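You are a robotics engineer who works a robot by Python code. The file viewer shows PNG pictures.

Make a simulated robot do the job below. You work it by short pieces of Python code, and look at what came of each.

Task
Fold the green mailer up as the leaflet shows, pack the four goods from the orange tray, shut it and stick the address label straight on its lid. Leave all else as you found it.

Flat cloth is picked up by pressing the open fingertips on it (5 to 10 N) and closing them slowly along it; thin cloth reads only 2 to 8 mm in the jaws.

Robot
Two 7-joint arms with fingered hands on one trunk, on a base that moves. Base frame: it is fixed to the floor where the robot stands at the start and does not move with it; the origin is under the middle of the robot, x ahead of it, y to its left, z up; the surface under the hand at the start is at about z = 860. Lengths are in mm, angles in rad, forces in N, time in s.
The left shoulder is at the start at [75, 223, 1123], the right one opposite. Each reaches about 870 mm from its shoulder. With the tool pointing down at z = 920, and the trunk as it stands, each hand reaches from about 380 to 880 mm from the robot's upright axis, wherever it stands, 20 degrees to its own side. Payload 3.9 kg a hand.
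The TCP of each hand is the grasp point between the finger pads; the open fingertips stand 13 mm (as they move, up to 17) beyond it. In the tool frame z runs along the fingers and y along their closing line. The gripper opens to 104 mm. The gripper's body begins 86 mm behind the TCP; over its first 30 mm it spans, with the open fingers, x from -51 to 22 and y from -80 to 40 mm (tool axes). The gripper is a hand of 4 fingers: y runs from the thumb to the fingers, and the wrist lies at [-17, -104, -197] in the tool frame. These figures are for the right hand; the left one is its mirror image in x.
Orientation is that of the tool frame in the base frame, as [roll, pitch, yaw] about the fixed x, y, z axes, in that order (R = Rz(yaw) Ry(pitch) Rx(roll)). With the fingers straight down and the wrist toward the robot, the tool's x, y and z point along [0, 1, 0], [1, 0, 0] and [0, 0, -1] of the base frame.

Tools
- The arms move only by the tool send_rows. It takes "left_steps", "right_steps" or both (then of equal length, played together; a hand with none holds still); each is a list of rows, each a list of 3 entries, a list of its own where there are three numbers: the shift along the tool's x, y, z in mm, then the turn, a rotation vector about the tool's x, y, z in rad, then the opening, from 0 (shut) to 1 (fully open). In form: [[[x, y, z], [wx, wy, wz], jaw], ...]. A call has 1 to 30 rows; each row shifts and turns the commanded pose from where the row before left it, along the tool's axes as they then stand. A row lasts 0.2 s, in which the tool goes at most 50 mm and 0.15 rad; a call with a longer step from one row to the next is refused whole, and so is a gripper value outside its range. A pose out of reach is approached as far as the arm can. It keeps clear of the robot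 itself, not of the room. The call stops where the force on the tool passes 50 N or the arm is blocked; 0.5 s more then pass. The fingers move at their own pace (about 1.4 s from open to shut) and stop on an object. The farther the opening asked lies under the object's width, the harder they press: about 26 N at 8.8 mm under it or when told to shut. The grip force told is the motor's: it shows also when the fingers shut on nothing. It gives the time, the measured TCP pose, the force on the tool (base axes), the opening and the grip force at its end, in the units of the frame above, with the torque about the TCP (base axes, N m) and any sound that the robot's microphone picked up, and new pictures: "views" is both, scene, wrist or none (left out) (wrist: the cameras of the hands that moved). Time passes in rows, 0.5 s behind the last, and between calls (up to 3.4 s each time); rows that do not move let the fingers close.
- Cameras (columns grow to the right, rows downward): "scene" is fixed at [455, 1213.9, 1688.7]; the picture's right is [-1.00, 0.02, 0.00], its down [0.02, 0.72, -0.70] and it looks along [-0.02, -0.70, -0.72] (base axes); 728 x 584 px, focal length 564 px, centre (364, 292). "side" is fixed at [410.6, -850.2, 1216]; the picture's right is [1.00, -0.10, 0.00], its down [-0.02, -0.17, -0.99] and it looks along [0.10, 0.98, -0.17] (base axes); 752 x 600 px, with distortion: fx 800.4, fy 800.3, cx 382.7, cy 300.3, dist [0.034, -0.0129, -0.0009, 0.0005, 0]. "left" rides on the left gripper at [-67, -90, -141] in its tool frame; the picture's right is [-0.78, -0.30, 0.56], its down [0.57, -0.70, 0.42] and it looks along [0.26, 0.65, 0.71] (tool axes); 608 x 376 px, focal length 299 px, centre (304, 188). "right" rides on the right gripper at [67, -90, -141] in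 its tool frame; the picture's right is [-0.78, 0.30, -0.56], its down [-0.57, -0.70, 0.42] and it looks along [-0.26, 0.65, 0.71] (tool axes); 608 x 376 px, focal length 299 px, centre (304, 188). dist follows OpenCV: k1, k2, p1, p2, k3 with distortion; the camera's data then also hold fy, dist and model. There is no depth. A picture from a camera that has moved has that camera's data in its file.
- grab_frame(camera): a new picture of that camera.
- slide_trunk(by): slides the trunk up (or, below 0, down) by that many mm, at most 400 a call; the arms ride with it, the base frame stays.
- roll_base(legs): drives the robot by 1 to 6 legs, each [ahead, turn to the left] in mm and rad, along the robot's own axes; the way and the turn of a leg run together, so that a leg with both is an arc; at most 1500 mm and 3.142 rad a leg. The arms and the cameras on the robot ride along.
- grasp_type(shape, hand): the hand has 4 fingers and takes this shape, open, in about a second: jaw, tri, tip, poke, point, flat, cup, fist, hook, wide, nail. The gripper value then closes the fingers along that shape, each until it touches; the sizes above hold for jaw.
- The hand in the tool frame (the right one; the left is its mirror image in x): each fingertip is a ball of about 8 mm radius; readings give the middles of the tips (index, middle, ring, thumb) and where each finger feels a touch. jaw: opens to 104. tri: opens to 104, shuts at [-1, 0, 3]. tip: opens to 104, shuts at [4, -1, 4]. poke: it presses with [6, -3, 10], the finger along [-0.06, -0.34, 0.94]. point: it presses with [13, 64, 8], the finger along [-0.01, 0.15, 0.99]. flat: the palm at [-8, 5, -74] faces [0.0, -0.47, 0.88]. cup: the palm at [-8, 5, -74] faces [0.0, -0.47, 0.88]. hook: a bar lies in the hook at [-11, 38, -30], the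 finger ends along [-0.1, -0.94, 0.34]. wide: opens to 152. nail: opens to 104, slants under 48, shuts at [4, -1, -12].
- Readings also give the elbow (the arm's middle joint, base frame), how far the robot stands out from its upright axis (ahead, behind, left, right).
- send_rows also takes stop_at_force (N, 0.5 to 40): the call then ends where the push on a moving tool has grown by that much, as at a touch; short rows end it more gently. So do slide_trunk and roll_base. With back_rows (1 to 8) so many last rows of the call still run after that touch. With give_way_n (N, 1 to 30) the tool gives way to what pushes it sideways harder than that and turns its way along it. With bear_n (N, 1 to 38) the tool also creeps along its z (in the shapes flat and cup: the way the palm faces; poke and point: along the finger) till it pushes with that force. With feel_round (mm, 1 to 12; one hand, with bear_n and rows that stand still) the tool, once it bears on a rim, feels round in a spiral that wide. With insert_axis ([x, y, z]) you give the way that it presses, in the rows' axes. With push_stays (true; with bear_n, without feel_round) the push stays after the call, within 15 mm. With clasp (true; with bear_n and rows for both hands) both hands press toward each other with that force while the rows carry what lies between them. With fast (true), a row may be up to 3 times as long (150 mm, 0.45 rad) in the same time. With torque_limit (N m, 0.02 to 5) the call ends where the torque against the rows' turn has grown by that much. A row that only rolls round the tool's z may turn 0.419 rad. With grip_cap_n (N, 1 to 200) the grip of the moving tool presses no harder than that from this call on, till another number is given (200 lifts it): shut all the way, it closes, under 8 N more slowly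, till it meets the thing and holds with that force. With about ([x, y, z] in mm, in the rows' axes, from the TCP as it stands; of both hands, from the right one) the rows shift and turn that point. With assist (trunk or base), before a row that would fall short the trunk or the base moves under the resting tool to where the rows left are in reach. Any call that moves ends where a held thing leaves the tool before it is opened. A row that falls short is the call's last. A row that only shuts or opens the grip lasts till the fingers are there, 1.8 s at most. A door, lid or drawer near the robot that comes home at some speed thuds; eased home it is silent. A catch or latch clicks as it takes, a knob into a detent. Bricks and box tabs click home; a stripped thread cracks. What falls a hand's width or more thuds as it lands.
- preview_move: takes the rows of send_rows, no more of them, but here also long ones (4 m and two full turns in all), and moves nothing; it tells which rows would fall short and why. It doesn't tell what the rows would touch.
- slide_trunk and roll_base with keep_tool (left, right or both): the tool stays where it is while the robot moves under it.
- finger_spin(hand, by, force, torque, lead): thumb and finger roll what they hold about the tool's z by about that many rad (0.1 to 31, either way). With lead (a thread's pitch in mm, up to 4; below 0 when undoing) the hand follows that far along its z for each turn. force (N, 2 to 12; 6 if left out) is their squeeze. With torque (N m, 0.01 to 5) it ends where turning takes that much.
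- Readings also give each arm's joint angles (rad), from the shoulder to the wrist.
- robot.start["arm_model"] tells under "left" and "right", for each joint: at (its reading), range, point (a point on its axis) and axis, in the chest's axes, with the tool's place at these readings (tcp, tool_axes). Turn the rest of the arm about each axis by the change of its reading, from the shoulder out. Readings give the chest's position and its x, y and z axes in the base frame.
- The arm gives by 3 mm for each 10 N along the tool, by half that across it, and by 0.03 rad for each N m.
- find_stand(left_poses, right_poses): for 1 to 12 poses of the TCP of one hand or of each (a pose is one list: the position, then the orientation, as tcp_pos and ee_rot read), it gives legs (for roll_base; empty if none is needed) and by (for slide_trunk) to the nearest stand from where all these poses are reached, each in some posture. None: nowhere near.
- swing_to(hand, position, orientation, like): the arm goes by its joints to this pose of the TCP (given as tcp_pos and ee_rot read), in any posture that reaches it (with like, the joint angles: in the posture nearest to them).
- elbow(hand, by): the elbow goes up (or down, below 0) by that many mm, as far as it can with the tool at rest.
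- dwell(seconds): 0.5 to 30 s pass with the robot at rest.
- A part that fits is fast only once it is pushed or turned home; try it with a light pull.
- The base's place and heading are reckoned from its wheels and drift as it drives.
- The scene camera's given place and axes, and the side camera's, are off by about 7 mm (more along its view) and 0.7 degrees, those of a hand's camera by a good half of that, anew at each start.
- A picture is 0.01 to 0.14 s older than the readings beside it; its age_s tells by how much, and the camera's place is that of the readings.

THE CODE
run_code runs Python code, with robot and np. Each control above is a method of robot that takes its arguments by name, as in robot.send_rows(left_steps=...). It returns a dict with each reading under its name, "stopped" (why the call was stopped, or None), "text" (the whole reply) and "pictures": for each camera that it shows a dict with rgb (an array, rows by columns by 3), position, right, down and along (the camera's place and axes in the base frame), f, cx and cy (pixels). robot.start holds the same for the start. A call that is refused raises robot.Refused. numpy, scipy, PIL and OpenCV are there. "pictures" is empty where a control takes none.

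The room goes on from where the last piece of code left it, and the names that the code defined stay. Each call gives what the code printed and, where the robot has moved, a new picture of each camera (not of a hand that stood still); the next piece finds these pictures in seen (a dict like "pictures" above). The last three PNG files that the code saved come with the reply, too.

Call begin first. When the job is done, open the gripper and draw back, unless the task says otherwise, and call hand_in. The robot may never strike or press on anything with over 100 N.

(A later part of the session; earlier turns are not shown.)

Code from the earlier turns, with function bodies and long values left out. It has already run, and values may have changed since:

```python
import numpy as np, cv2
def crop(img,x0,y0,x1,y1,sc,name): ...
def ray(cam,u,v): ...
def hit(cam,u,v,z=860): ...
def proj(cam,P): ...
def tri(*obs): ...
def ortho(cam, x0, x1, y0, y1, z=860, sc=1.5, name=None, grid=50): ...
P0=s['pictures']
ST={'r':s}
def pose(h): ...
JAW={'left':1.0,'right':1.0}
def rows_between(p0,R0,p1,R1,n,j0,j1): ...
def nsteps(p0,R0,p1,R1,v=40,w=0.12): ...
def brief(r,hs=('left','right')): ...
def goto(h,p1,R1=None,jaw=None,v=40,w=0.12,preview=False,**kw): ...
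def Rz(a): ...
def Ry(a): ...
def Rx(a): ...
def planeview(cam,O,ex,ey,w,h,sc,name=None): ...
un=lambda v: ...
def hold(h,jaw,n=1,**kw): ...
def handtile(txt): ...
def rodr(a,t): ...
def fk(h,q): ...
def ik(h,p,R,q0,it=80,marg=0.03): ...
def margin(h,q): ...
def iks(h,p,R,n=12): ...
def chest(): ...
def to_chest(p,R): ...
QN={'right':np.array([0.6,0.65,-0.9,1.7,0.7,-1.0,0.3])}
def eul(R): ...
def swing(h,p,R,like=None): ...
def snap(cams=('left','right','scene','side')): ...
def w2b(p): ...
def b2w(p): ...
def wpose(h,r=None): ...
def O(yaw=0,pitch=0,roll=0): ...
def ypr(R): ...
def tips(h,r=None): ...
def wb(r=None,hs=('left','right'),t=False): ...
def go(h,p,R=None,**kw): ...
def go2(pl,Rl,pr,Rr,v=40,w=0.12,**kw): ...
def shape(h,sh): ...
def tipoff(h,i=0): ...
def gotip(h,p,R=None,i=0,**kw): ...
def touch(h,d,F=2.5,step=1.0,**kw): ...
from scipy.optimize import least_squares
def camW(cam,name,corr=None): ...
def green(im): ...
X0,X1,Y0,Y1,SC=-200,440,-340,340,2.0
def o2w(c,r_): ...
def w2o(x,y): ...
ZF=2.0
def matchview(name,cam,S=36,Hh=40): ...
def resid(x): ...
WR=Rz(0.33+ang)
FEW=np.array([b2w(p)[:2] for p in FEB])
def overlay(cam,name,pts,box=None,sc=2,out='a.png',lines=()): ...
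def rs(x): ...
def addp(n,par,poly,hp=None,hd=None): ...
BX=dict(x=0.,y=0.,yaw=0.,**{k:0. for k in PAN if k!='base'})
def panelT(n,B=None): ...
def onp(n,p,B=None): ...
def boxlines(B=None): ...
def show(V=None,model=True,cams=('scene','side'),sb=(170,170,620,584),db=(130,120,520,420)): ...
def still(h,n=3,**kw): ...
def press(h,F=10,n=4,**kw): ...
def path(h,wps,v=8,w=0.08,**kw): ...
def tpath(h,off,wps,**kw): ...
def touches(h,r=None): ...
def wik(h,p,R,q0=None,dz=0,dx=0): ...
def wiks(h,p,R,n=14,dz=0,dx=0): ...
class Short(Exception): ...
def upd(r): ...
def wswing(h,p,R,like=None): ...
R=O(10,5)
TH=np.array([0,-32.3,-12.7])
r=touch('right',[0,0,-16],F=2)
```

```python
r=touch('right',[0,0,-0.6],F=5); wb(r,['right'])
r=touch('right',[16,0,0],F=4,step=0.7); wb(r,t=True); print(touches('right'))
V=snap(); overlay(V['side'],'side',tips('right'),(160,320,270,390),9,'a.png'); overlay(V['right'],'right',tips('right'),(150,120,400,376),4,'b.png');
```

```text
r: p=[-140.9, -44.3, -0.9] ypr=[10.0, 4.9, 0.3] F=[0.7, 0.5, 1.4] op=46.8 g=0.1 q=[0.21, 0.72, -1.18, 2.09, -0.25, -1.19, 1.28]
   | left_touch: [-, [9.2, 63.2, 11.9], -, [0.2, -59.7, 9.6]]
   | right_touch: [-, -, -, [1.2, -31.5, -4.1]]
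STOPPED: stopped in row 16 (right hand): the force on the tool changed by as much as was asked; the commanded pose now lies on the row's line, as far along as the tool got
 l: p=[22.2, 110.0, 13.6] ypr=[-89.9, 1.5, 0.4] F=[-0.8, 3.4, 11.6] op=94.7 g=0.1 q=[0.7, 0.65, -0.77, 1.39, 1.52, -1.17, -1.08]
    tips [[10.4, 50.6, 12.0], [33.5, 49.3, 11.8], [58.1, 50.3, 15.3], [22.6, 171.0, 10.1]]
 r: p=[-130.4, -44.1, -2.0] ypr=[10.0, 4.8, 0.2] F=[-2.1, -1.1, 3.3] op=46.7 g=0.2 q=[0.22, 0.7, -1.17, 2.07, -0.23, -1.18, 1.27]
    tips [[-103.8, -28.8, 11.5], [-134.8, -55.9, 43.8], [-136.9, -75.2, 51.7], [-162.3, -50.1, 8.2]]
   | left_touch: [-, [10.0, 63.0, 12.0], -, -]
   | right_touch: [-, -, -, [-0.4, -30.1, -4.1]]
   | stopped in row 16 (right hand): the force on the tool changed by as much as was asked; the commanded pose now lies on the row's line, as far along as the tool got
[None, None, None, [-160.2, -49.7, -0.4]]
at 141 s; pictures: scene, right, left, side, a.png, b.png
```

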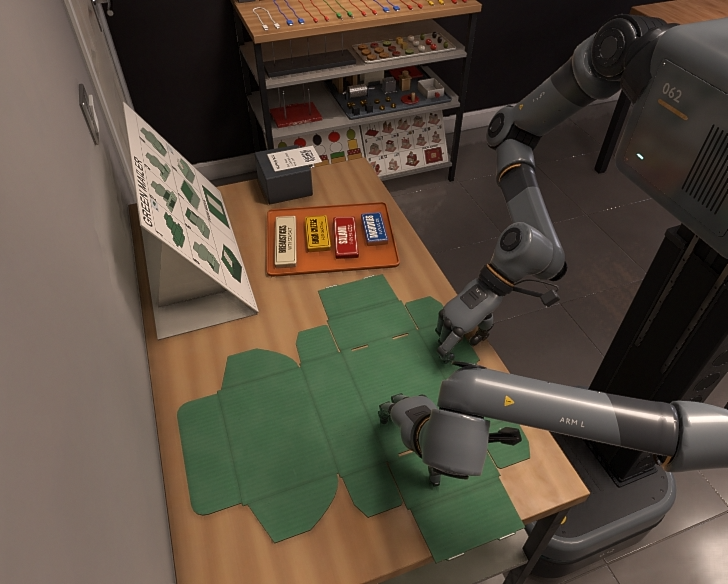

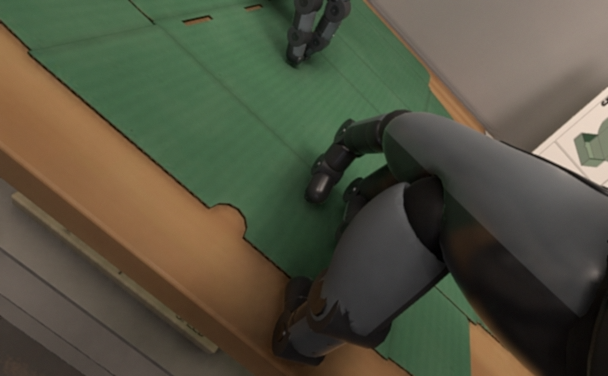

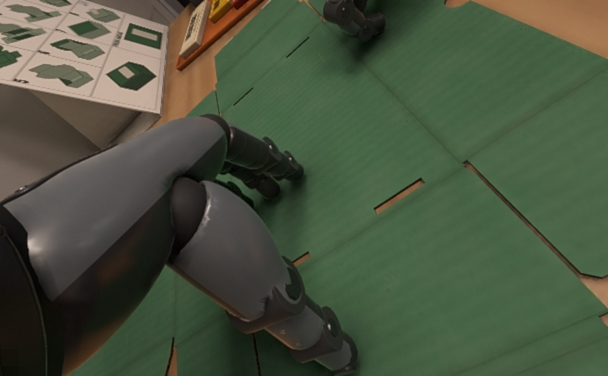

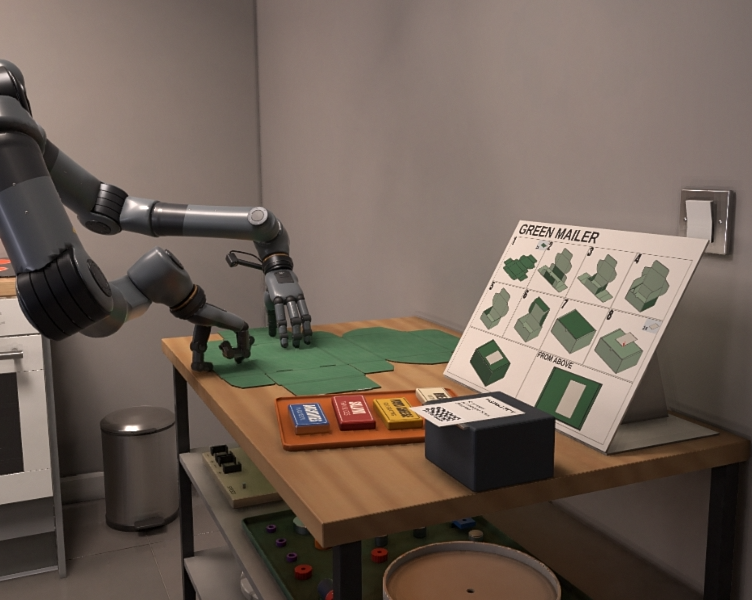

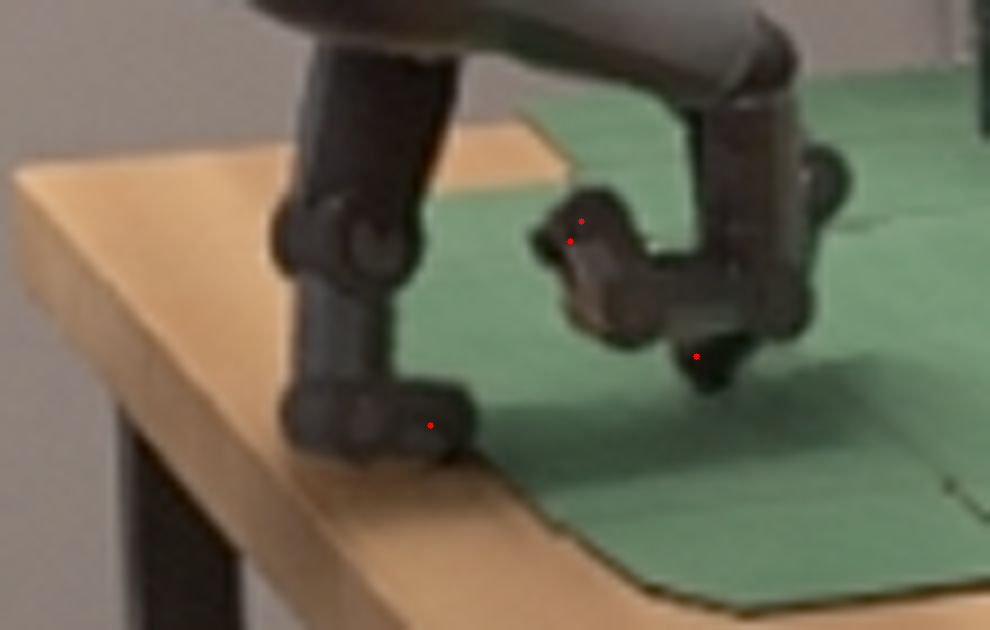

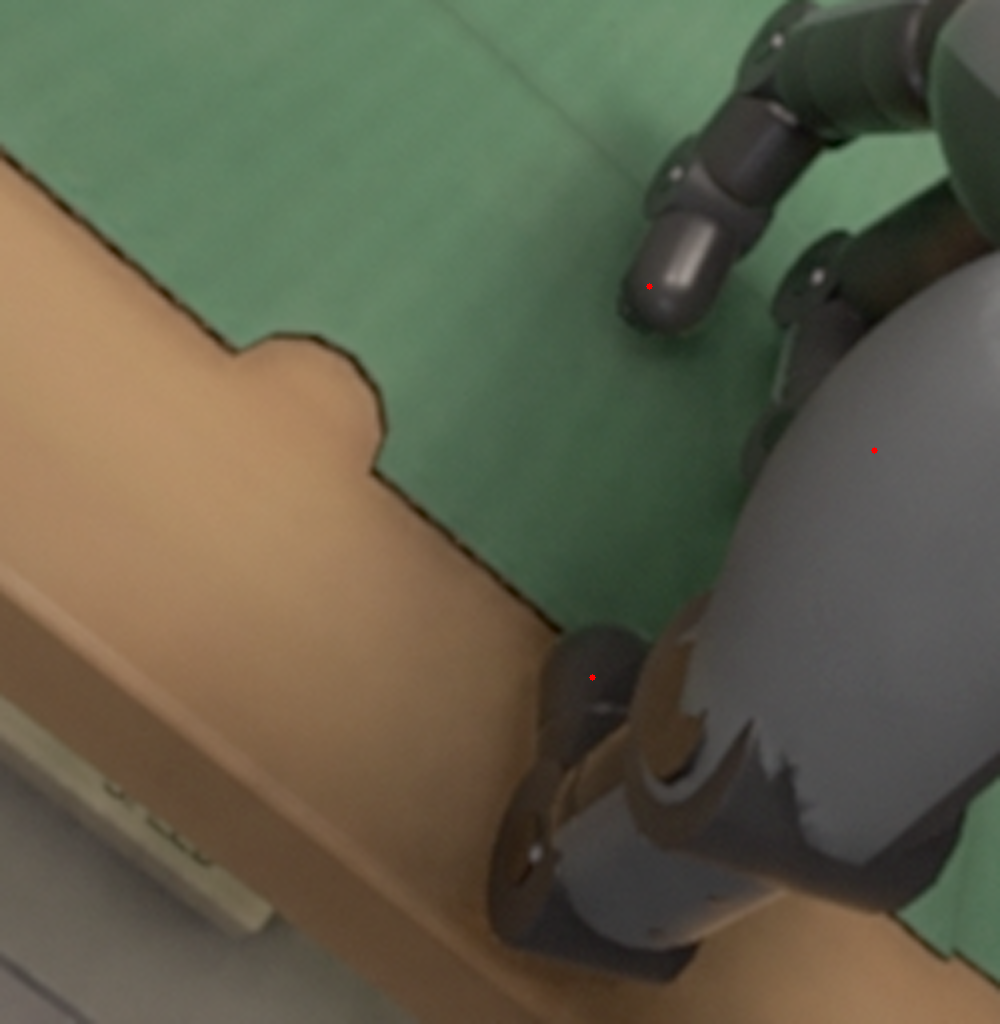

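```python
def rel(h,d,n=1,**kw):
    p,R=wpose(h)
    return upd(robot.send_rows(**{h+'_steps':[[(R.T@np.array(d,float)/n).tolist(),[0,0,0],JAW[h]]]*n},**kw))
r=rel('right',[1.5,0,0],2); wb(r,['right'],t=True); print(touches('right'))
r=rel('right',[0.5,0,4],4); wb(r,['right'],t=True); print(touches('right'))
r=rel('right',[1.2,0,8],4); wb(r,t=True); print(touches('right'))
V=snap(); overlay(V['side'],'side',tips('right'),(160,320,290,400),8,'a.png'); overlay(V['right'],'right',tips('right'),(150,120,400,376),4,'b.png');
```

```text
r: p=[-130.4, -44.0, -1.9] ypr=[10.2, 4.8, 0.3] F=[-4.0, -0.8, 3.6] op=46.6 g=0.0 q=[0.22, 0.7, -1.17, 2.07, -0.22, -1.18, 1.27]
    tips [[-103.8, -28.6, 11.6], [-134.7, -55.9, 43.9], [-136.7, -75.2, 51.7], [-162.3, -50.2, 8.3]]
   | left_touch: [-, [8.6, 62.8, 12.7], -, -]
   | right_touch: [-, -, -, [-1.6, -29.3, -3.8]]
[None, None, None, [-159.2, -50.8, -0.6]]
 r: p=[-128.7, -44.3, 0.9] ypr=[9.9, 4.9, 0.3] F=[-3.6, -0.6, -0.6] op=47.5 g=0.2 q=[0.22, 0.7, -1.17, 2.08, -0.22, -1.19, 1.26]
    tips [[-102.1, -29.1, 14.5], [-133.2, -56.2, 46.7], [-135.3, -75.5, 54.5], [-162.2, -50.4, 10.1]]
   | left_touch: [-, [9.9, 63.2, 12.0], -, -]
   | right_touch: [-, -, -, [-4.9, -27.2, -4.0]]
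[None, None, None, [-154.9, -53.9, 2.5]]
 l: p=[22.3, 109.6, 13.2] ypr=[-89.7, 1.4, 0.4] F=[-0.8, 1.8, 11.8] op=93.6 g=0.0 q=[0.7, 0.65, -0.77, 1.39, 1.52, -1.16, -1.07]
    tips [[10.6, 50.2, 11.5], [33.7, 49.0, 11.3], [58.3, 50.0, 14.8], [22.2, 169.8, 11.4]]
 r: p=[-126.0, -44.4, 8.8] ypr=[10.1, 5.0, 0.3] F=[-0.3, -0.7, 0.2] op=45.8 g=0.0 q=[0.23, 0.71, -1.16, 2.09, -0.21, -1.21, 1.25]
    tips [[-99.5, -29.0, 22.4], [-130.5, -56.3, 54.6], [-132.5, -75.6, 62.4], [-158.3, -50.2, 18.4]]
   | left_touch: [-, [10.0, 63.4, 10.8], -, [-0.1, -60.3, 9.0]]
None
at 147 s; pictures: scene, right, side, a.png, b.png
```

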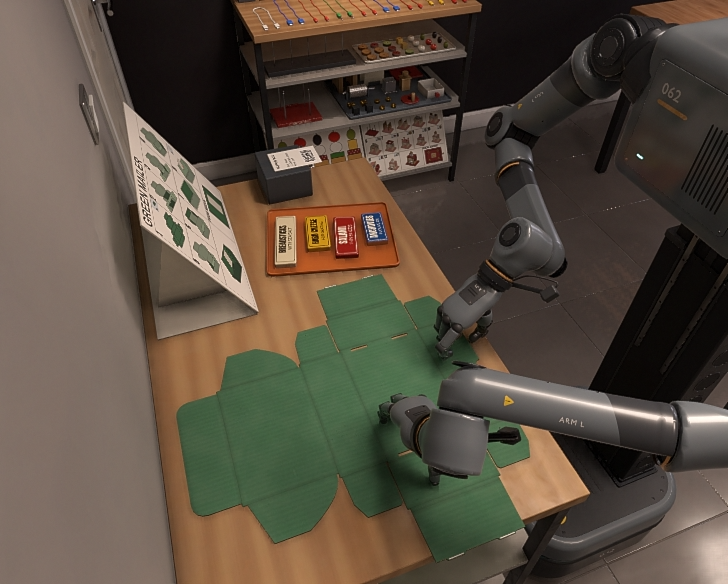

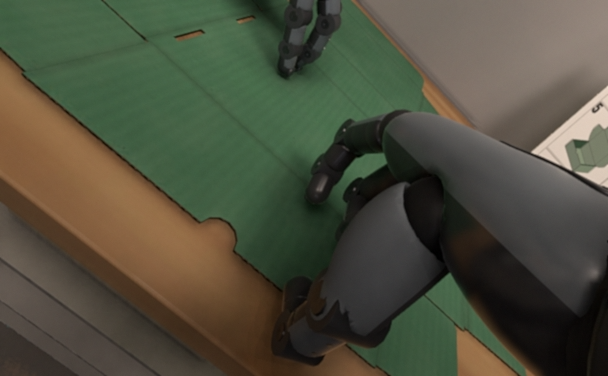

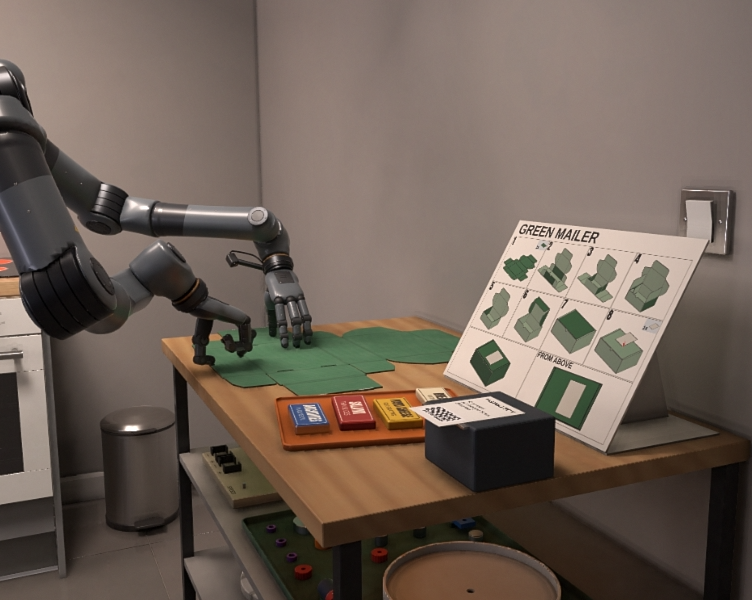

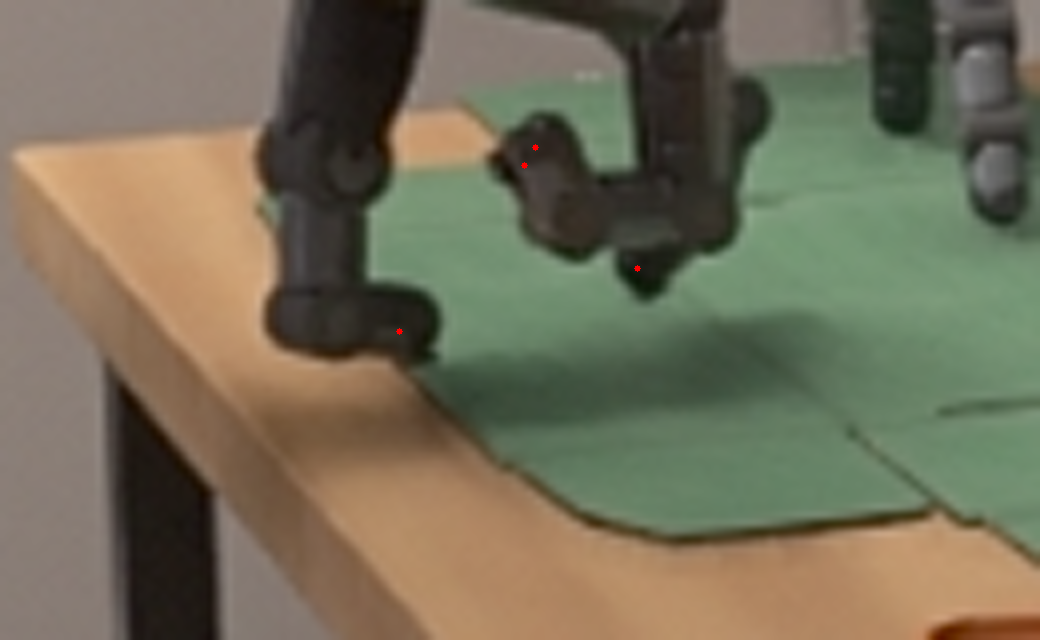

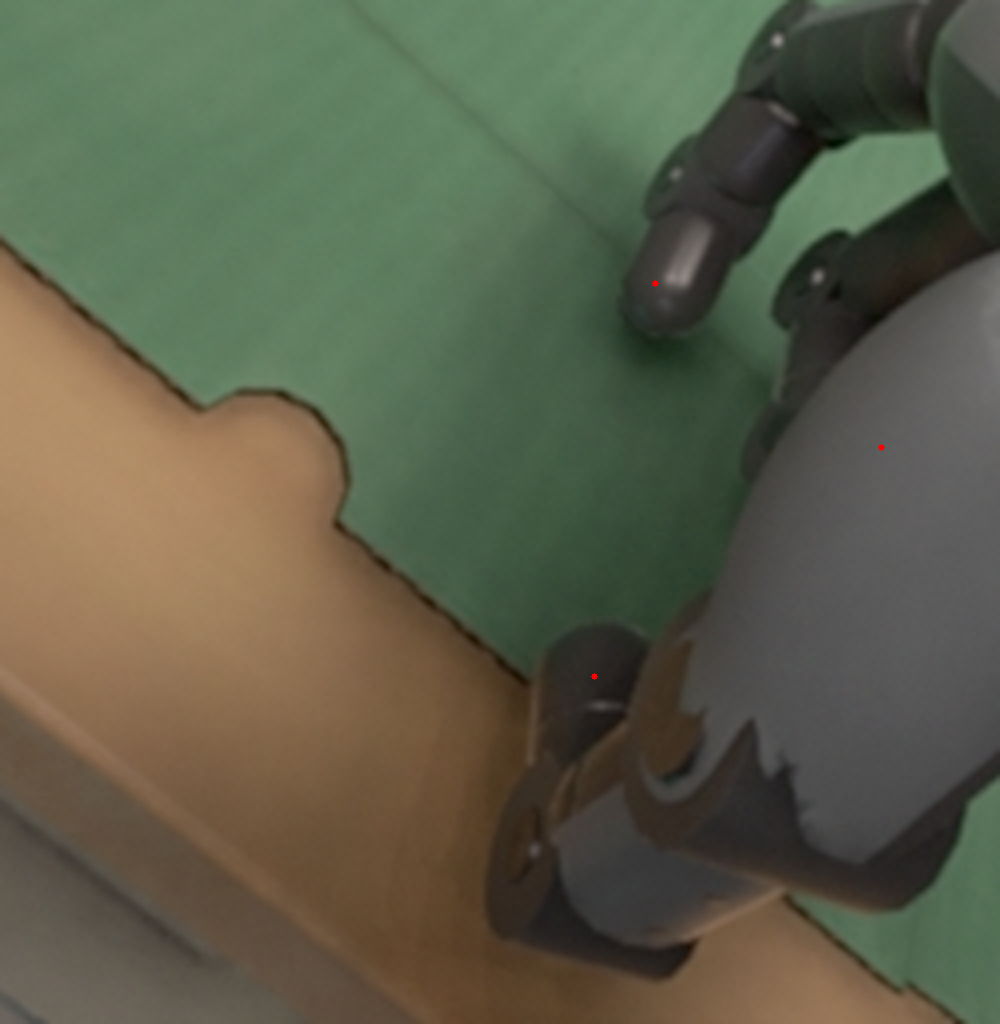

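```python
rel('right',[-14,0,10],2)
rel('left',[0,0,14],2); go('left',[20,95,22],O(-90,3))
r=touch('left',[0,0,-12],F=3); r=press('left',28,6); wb(r,['left'],t=True)
R=O(0,6)
gotip('right',[-170,-35,18],R,i=3)
r=touch('right',[0,0,-14],F=2,step=0.7); wb(r,['right'],t=True)
r=touch('right',[18,0,0],F=5,step=0.7); wb(r,['right'],t=True); print(touches('right'))
r=rel('right',[4,0,0],4); wb(r,['right'],t=True); print(touches('right'))
for k in range(3):
    r=rel('right',[0.4,0,2.5],3); wb(r,['right'],t=True); print(touches('right'))
V=snap(); overlay(V['side'],'side',tips('right'),(160,320,290,400),8,'a.png'); overlay(V['right'],'right',tips('right'),(150,120,400,376),4,'b.png');
```

```text
l: p=[22.6, 91.9, 10.8] ypr=[-90.3, 4.1, 1.3] F=[-2.4, 4.7, 28.9] op=97.6 g=0.0 q=[0.69, 0.62, -0.75, 1.37, 1.53, -1.14, -1.11]
    tips [[10.4, 32.5, 11.7], [33.1, 34.3, 10.9], [58.0, 32.1, 15.8], [23.9, 157.5, 8.7]]
   | left_mean force: [-2.51, 2.95, 20.51]
   | left_touch: [-, [7.1, 59.9, 12.4], -, [-0.3, -67.1, 4.4]]
   | right_mean force: [-0.19, -0.09, -0.1]
STOPPED: stopped in row 16 (right hand): the force on the tool changed by as much as was asked; the commanded pose now lies on the row's line, as far along as the tool got
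 r: p=[-135.6, -36.1, -0.9] ypr=[-0.3, 5.9, 0.2] F=[0.2, -0.1, 0.4] op=46.7 g=0.0 q=[0.18, 0.59, -1.17, 2.02, -0.34, -1.34, 1.37]
    tips [[-106.9, -25.7, 13.1], [-142.9, -46.9, 44.8], [-148.5, -65.5, 52.6], [-168.6, -35.9, 8.2]]
   | left_touch: [-, [8.2, 58.3, 12.6], -, [-1.2, -62.3, 6.1]]
   | right_touch: [-, -, -, [0.9, -33.8, -4.4]]
   | stopped in row 16 (right hand): the force on the tool changed by as much as was asked; the commanded pose now lies on the row's line, as far along as the tool got
STOPPED: stopped in row 17 (right hand): the force on the tool changed by as much as was asked; the commanded pose now lies on the row's line, as far along as the tool got
 r: p=[-126.9, -36.3, -1.5] ypr=[-0.3, 5.6, 0.1] F=[-3.7, 1.0, 1.8] op=47.5 g=0.1 q=[0.2, 0.58, -1.16, 2.0, -0.32, -1.33, 1.36]
    tips [[-98.2, -25.9, 12.4], [-134.0, -47.0, 44.2], [-139.6, -65.6, 52.1], [-161.2, -36.3, 7.6]]
   | left_touch: [-, [6.9, 63.1, 11.5], -, [-2.6, -63.8, 6.6]]
   | right_touch: [-, -, -, [-0.8, -29.1, -4.5]]
   | stopped in row 17 (right hand): the force on the tool changed by as much as was asked; the commanded pose now lies on the row's line, as far along as the tool got
[None, None, None, [-156.3, -36.9, 0.1]]
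 r: p=[-127.1, -37.3, -0.6] ypr=[-0.3, 5.5, 0.2] F=[-9.0, -2.4, 2.7] op=47.3 g=0.0 q=[0.2, 0.58, -1.15, 2.0, -0.31, -1.33, 1.36]
    tips [[-98.4, -26.9, 13.3], [-134.1, -48.1, 45.1], [-139.7, -66.7, 53.0], [-161.4, -37.3, 8.5]]
   | left_touch: [-, [7.0, 64.4, 12.1], -, [-0.6, -61.6, 7.4]]
   | right_touch: [-, -, -, [-1.8, -28.4, -5.3]]
[None, None, None, [-155.9, -38.9, 1.9]]
 r: p=[-127.0, -37.3, -0.1] ypr=[-0.2, 5.5, 0.1] F=[-7.9, -3.1, -0.1] op=47.7 g=0.0 q=[0.2, 0.58, -1.15, 2.0, -0.32, -1.33, 1.36]
    tips [[-98.3, -26.9, 13.7], [-134.0, -48.0, 45.6], [-139.6, -66.6, 53.5], [-161.3, -37.4, 8.8]]
   | left_touch: [-, [6.9, 63.8, 11.6], -, [-1.3, -61.9, 7.0]]
   | right_touch: [-, -, -, [-4.1, -26.8, -5.8]]
[None, None, None, [-154.3, -41.3, 3.1]]
 r: p=[-126.0, -38.2, 2.2] ypr=[-0.2, 5.7, 0.1] F=[-8.7, -2.7, -0.8] op=45.8 g=0.1 q=[0.2, 0.58, -1.15, 2.01, -0.31, -1.33, 1.35]
    tips [[-97.3, -27.8, 16.1], [-133.1, -48.9, 47.9], [-138.7, -67.5, 55.8], [-158.7, -38.7, 11.8]]
   | left_touch: [-, [7.0, 63.7, 12.8], -, [-2.5, -65.7, 6.9]]
   | right_touch: [-, -, -, [-4.5, -25.9, -5.4]]
[None, None, None, [-152.3, -42.6, 5.0]]
 r: p=[-125.6, -38.2, 5.3] ypr=[-0.2, 5.7, 0.1] F=[-8.4, -2.1, -1.4] op=45.9 g=0.1 q=[0.2, 0.58, -1.15, 2.02, -0.31, -1.34, 1.35]
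    tips [[-96.9, -27.8, 19.2], [-132.7, -48.9, 51.0], [-138.3, -67.5, 58.9], [-158.9, -36.9, 14.2]]
   | left_touch: [-, [7.5, 64.4, 11.2], -, [-2.7, -66.3, 7.3]]
   | right_touch: [-, -, -, [-4.5, -26.4, -5.0]]
[None, None, None, [-152.3, -42.6, 7.6]]
at 167 s; pictures: scene, right, left, side, a.png, b.png
```

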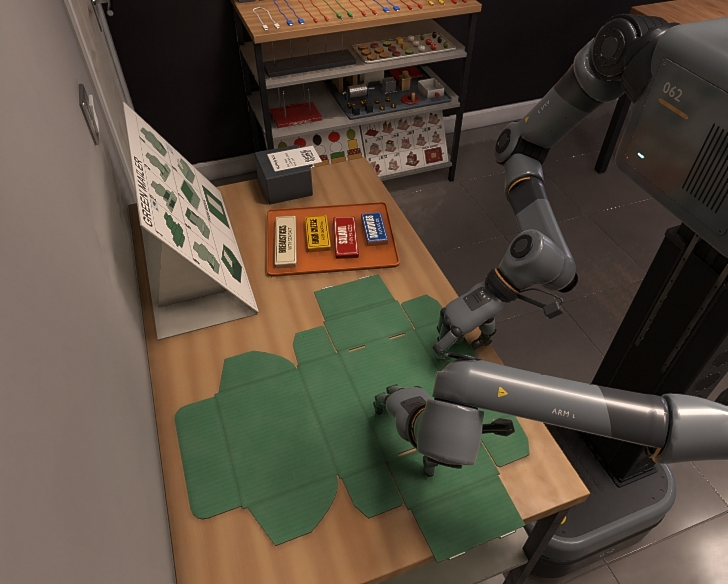

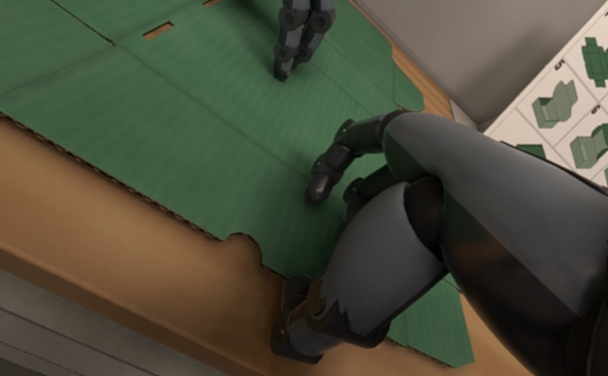

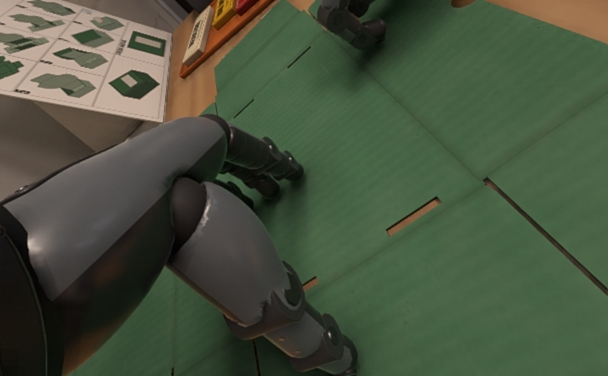

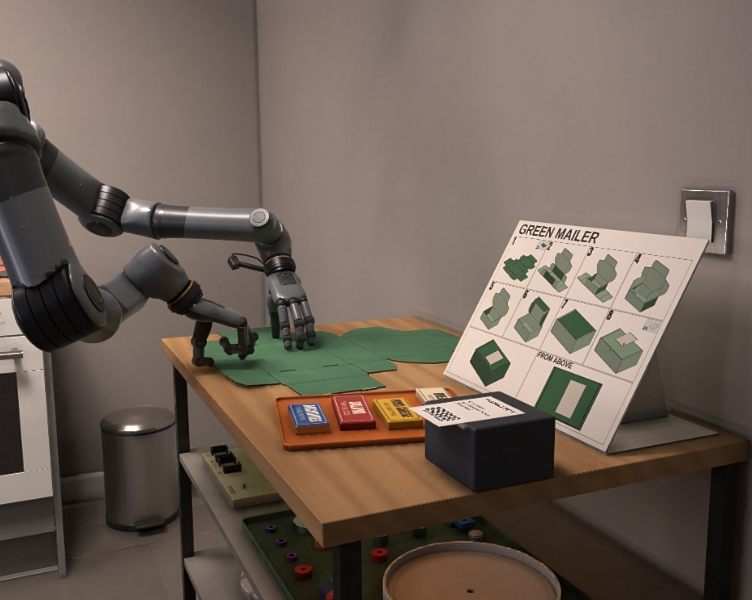

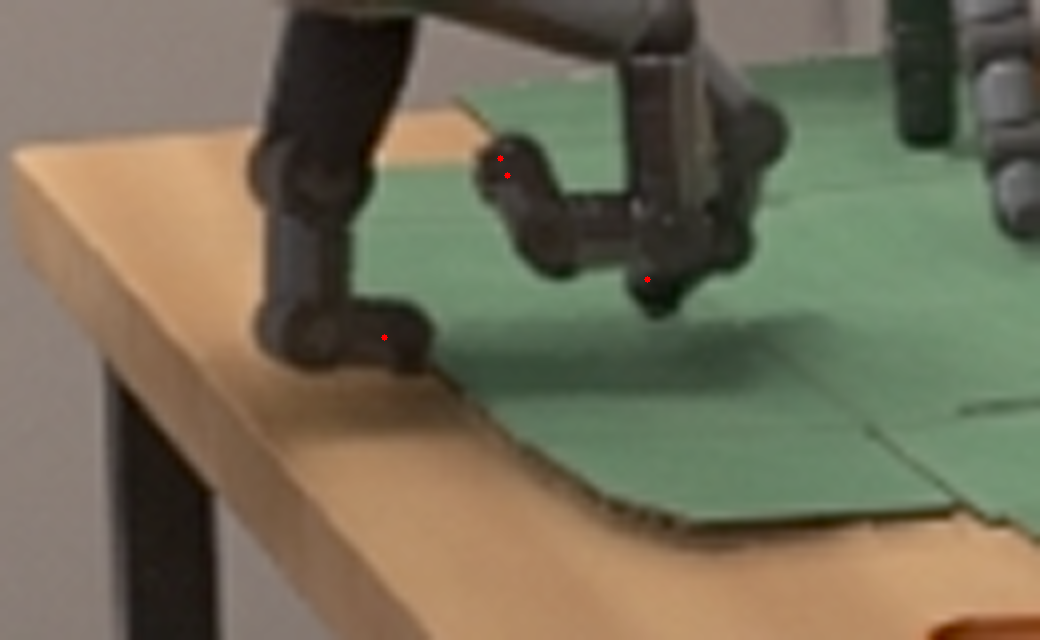

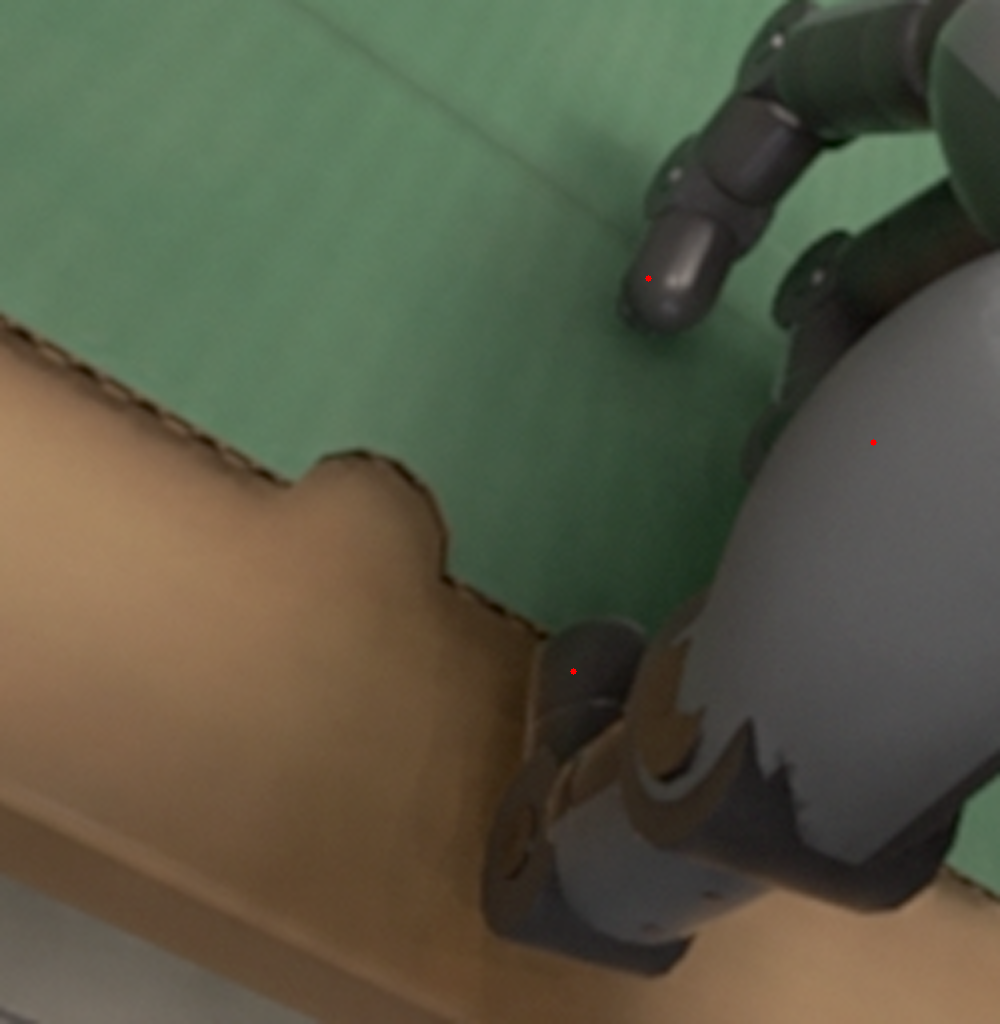

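```python
def relpath(h,pts,v=4,**kw):
    "pts: cumulative offsets in W from the commanded pose"
    p,R=wpose(h);return path(h,[(p+np.array(d,float),R) for d in pts],v=v,**kw)
def arc(r0,a0,a1,n): 
    a=np.radians(np.linspace(a0,a1,n+1));return np.c_[-r0*np.cos(a),0*a,r0*np.sin(a)]
for a0,a1 in ((4.5,14),(14,24),(24,35)):
    A=arc(78,a0,a1,4); r=relpath('right',A[1:]-A[0]); wb(r,['right'],t=True); print(touches('right'))
V=snap(); overlay(V['side'],'side',tips('right'),(160,290,320,400),7,'a.png');
```

```text
r: p=[-119.8, -37.1, 18.0] ypr=[-0.3, 5.9, 0.2] F=[-0.1, 0.3, -0.8] op=45.2 g=0.1 q=[0.21, 0.57, -1.13, 2.04, -0.29, -1.37, 1.32]
    tips [[-91.2, -26.8, 32.0], [-127.1, -48.0, 63.7], [-132.7, -66.6, 71.5], [-150.9, -36.6, 28.9]]
   | left_touch: [-, [7.9, 63.3, 12.5], -, [-3.6, -69.9, 7.2]]
None
 r: p=[-116.2, -38.0, 30.9] ypr=[-0.3, 5.9, 0.2] F=[-0.6, -0.8, -0.9] op=46.2 g=0.0 q=[0.22, 0.57, -1.11, 2.07, -0.27, -1.39, 1.3]
    tips [[-87.6, -27.7, 44.9], [-123.5, -48.9, 76.6], [-129.1, -67.5, 84.4], [-150.3, -37.9, 40.2]]
   | left_touch: [-, [7.7, 63.3, 12.6], -, [-3.9, -68.6, 7.1]]
None
 r: p=[-109.1, -37.3, 44.5] ypr=[-0.2, 5.8, 0.2] F=[-0.3, -0.1, -0.5] op=46.2 g=0.0 q=[0.24, 0.56, -1.09, 2.09, -0.24, -1.42, 1.28]
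    tips [[-80.5, -26.9, 58.5], [-116.4, -48.1, 90.2], [-121.9, -66.8, 98.0], [-143.2, -37.2, 53.8]]
   | left_touch: [-, [8.5, 62.8, 12.5], -, [-3.3, -69.3, 6.6]]
None
at 173 s; pictures: scene, right, side, a.png
```

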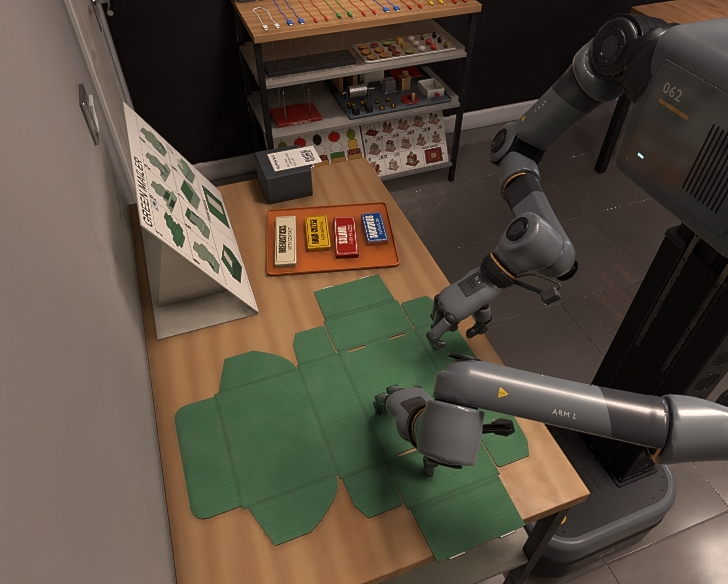

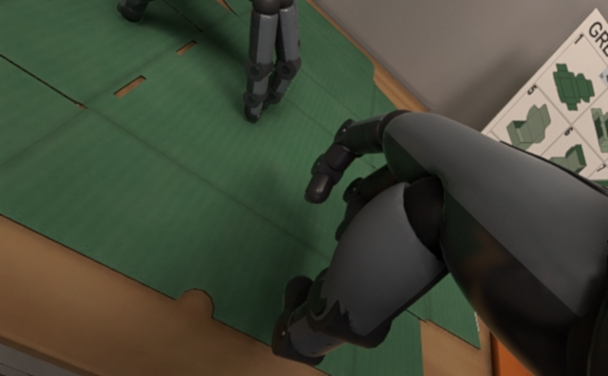

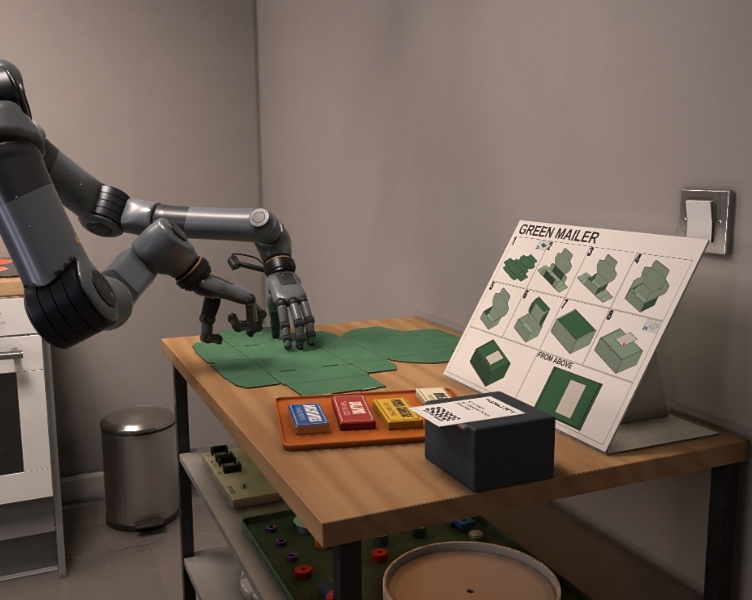

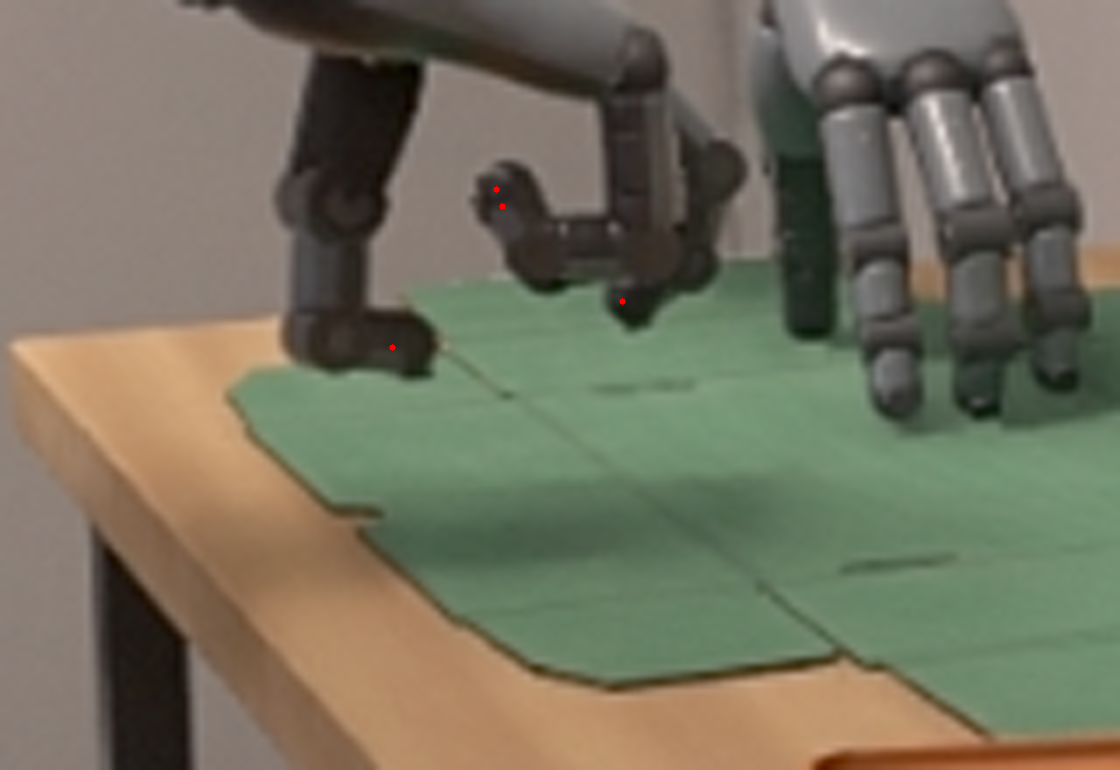

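```python
def edges_score(cam,name,B,panels=None):
    pass
def fitflat(cam,name='scene',feats=None,S=60):
    "pose of the still flat blank from outline features"
    c=camW(cam,name);out=[]
    refW=ortho(camW(P0['scene'],'scene'),X0,X1,Y0,Y1,z=ZF,sc=SC,grid=0);gr=cv2.GaussianBlur(green(refW),(0,0),1.2)
    # warp by present guess
    Rb,tb=panelT('base');c2=dict(c);c2['position']=Rb.T@(c['position']-tb)
    for k in('right','down','along'): c2[k]=Rb.T@c[k]
    g=cv2.GaussianBlur(green(ortho(c2,X0,X1,Y0,Y1,z=ZF,sc=SC,grid=0)),(0,0),1.2);Hh=40
    g=np.pad(g,S,mode='edge')
    A=[];Bp=[]
    for i,(x,y) in enumerate(FEW):
        if feats is not None and i not in feats: continue
        cc,rr=[int(round(a)) for a in w2o(x,y)]
        T=gr[rr-Hh:rr+Hh+1,cc-Hh:cc+Hh+1];I=g[rr-Hh:rr+Hh+2*S+1,cc-Hh:cc+Hh+2*S+1]
        m=cv2.matchTemplate(I,T,cv2.TM_CCOEFF_NORMED);_,mx,_,(a,b)=cv2.minMaxLoc(m)
        if mx>0.88: A.append([x,y]);Bp.append([x-(b-S)/SC,y-(a-S)/SC])
    A=np.array(A);Bp=np.array(Bp)
    f=lambda x:((A@Rz(x[2])[:2,:2].T+x[:2])-Bp).ravel()
    so=least_squares(f,[0,0,0],loss='cauchy',f_scale=1.0);x=so.x
    t=tb+Rb@np.array([x[0],x[1],0]);BX.update(x=t[0],y=t[1],yaw=BX['yaw']+np.degrees(x[2]))
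    e=np.linalg.norm(f(x).reshape(-1,2),axis=1);print('fit',len(A),'inl',(e<1.5).sum(),{k:round(BX[k],1) for k in('x','y','yaw')})
fitflat(V['scene'])
go('right',[-80,-120,120],O(15,5))
r=press('left',10,6); wb(r,['left'],t=True)
r=rel('left',[-30,0,0],10,bear_n=10); wb(r,['left'],t=True)
V=snap(); BX['x']-=15; fitflat(V['scene'])
```

```text
fit 21 inl 19 {'x': np.float64(3.4), 'y': np.float64(-1.3), 'yaw': np.float64(1.1)}
 l: p=[22.5, 95.1, 13.5] ypr=[-90.5, 2.3, 0.4] F=[2.1, 2.7, 9.9] op=91.3 g=0.1 q=[0.7, 0.62, -0.76, 1.38, 1.51, -1.16, -1.08]
    tips [[10.0, 35.8, 12.7], [33.2, 37.8, 11.6], [57.7, 35.0, 16.0], [23.2, 153.9, 10.3]]
   | left_mean force: [0.99, 1.46, 13.74]
   | left_touch: [-, [9.5, 58.6, 12.2], -, [-2.2, -66.2, 8.1]]
   | right_mean force: [0.06, -0.34, 0.01]
 l: p=[-8.1, 93.9, 13.2] ypr=[-90.6, 2.1, 0.3] F=[3.9, -0.0, 10.7] op=91.8 g=0.0 q=[0.62, 0.69, -0.76, 1.54, 1.48, -1.14, -1.0]
    tips [[-20.7, 34.6, 12.2], [2.7, 33.6, 11.9], [26.9, 33.8, 15.5], [-8.1, 151.9, 9.3]]
   | left_touch: [-, -, -, [-4.5, -64.3, 8.4]]
fit 21 inl 20 {'x': np.float64(-4.9), 'y': np.float64(-2.5), 'yaw': np.float64(2.4)}
at 182 s; pictures: scene, right, left, side
```

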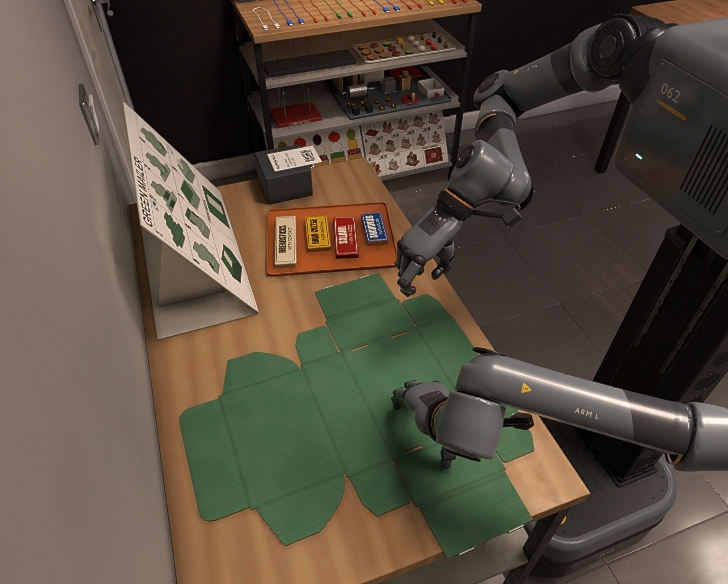

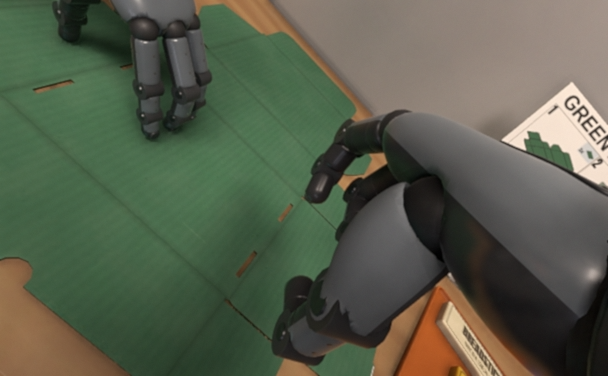

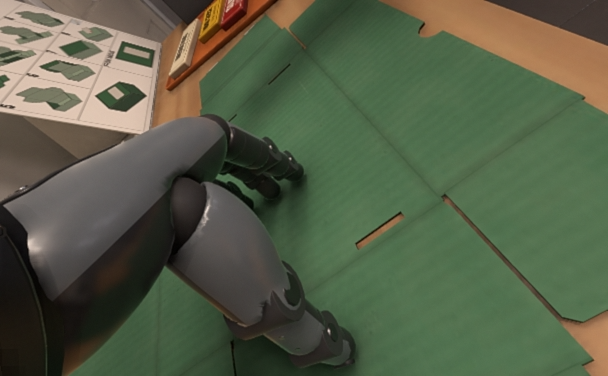

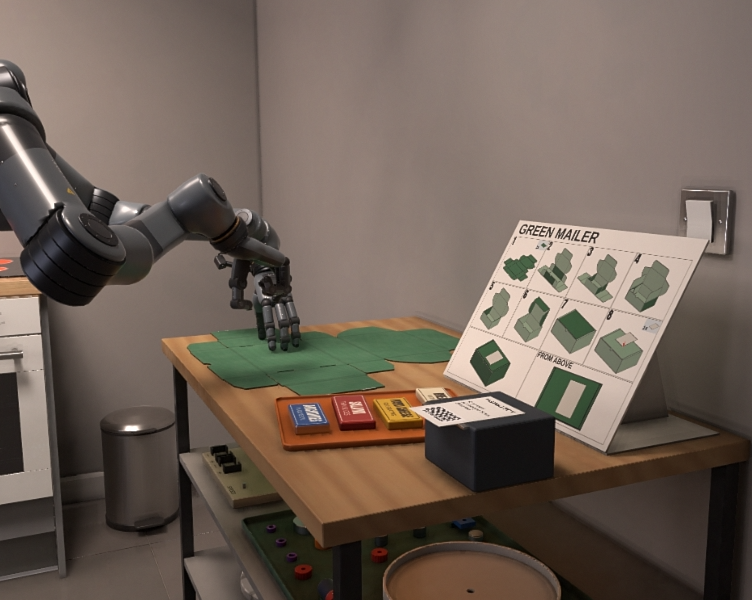

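```python
rel('left',[0,0,50],3)
shape('left','point');shape('right','point')
IX={h:tipoff(h,0) for h in('left','right')};print(IX)
def tcp_for(h,p,R,off): return np.array(p,float)-R@np.array(off)
Rl,Rr=O(-55,12),O(55,12)
go2(tcp_for('left',[40,85,50],Rl,IX['left']),Rl,tcp_for('right',[40,-85,50],Rr,IX['right']),Rr);wb()
for h,sg in(('left',1),('right',-1)):
    gotip(h,[40,85*sg,18]); r=touch(h,[0,0,-14],F=2.5); wb(r,[h],t=True)
def rel2(dl,dr,n=1,**kw):
    rows={}
    for h,d in(('left',dl),('right',dr)):
        p,R=wpose(h);rows[h+'_steps']=[[(R.T@np.array(d,float)/n).tolist(),[0,0,0],JAW[h]]]*n
    return upd(robot.send_rows(**rows,**kw))
r=rel2([0,0,-2],[0,0,-2],2);wb(r)
r=rel2([-46,0,0],[-53,0,0],14);wb(r,t=True)
V=snap(); BX['x']-=48; BX['yaw']-=2; fitflat(V['scene'])
```

```text
{'left': array([-11.9,  60.1,   2.4]), 'right': array([13. , 66.7, -1.9])}
 l: p=[15.5, 140.3, 41.8] ypr=[-55.2, 12.1, -0.3] F=[0.4, -0.4, -0.7] op=0.0 g=0.2 q=[0.34, 0.81, -0.59, 1.8, 1.2, -0.79, -0.44]
 r: p=[9.1, -145.8, 37.5] ypr=[54.9, 11.7, 0.1] F=[0.2, 0.2, -0.6] op=0.0 g=0.0 q=[0.64, 1.13, -1.1, 1.86, 1.28, -0.4, -0.19]
STOPPED: stopped in row 14 (left hand): the force on the tool changed by as much as was asked; the commanded pose now lies on the row's line, as far along as the tool got
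 l: p=[16.8, 141.1, -3.6] ypr=[-54.9, 12.2, -0.1] F=[0.9, -0.3, 2.1] op=0.0 g=0.0 q=[0.33, 0.76, -0.63, 1.68, 1.2, -0.72, -0.54]
    tips [[42.0, 83.3, 9.5], [15.2, 162.4, 49.0], [28.2, 176.8, 54.8], [16.3, 111.3, 28.4]]
   | left_touch: [[-13.1, 62.2, 5.8], -, -, -]
   | stopped in row 14 (left hand): the force on the tool changed by as much as was asked; the commanded pose now lies on the row's line, as far along as the tool got
STOPPED: stopped in row 11 (right hand): the force on the tool changed by as much as was asked; the commanded pose now lies on the row's line, as far along as the tool got
 r: p=[14.6, -144.3, -3.6] ypr=[54.8, 11.8, 0.1] F=[0.5, -0.3, 0.5] op=96.0 g=0.0 q=[0.63, 1.04, -1.13, 1.74, 1.32, -0.36, -0.28]
    tips [[39.1, -85.4, 10.6], [13.4, -166.0, 50.9], [27.2, -180.2, 54.3], [12.9, -114.3, 28.7]]
   | left_touch: [[-12.9, 62.1, 6.2], -, -, -]
   | right_touch: [[12.7, 61.8, 6.3], -, -, -]
   | stopped in row 11 (right hand): the force on the tool changed by as much as was asked; the commanded pose now lies on the row's line, as far along as the tool got
 l: p=[16.5, 140.9, -3.9] ypr=[-54.9, 12.7, -0.1] F=[-0.4, 0.4, 3.6] op=0.0 g=0.0 q=[0.33, 0.75, -0.63, 1.68, 1.21, -0.71, -0.55]
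 r: p=[14.5, -143.0, -4.6] ypr=[55.0, 12.0, -0.1] F=[-0.5, -1.8, 3.1] op=96.0 g=0.0 q=[0.63, 1.04, -1.13, 1.73, 1.32, -0.36, -0.29]
   | left_touch: [[-12.5, 60.9, 5.4], -, -, -]
   | right_touch: [[13.0, 61.8, 5.5], -, -, -]
 l: p=[-30.1, 141.0, -3.8] ypr=[-54.5, 12.5, -0.1] F=[1.8, -1.0, 2.9] op=0.0 g=0.0 q=[0.19, 0.82, -0.62, 1.85, 1.12, -0.69, -0.46]
    tips [[-5.4, 83.8, 9.9], [-32.0, 162.5, 48.7], [-19.1, 177.0, 54.5], [-30.4, 111.3, 28.4]]
 r: p=[-37.3, -143.1, -4.2] ypr=[54.7, 12.1, 0.2] F=[-1.0, -0.6, 3.8] op=96.0 g=0.0 q=[0.46, 1.12, -1.07, 1.92, 1.05, -0.34, -0.09]
    tips [[-14.1, -86.3, 8.8], [-38.5, -165.1, 50.1], [-24.8, -179.4, 53.5], [-39.0, -113.3, 28.3]]
   | left_touch: [[-13.0, 62.0, 6.0], -, -, -]
   | right_touch: [[13.0, 60.1, 6.4], -, -, -]
fit 3 inl 1 {'x': np.float64(-13.7), 'y': np.float64(-3.1), 'yaw': np.float64(3.3)}
at 202 s; pictures: scene, right, left, side
```

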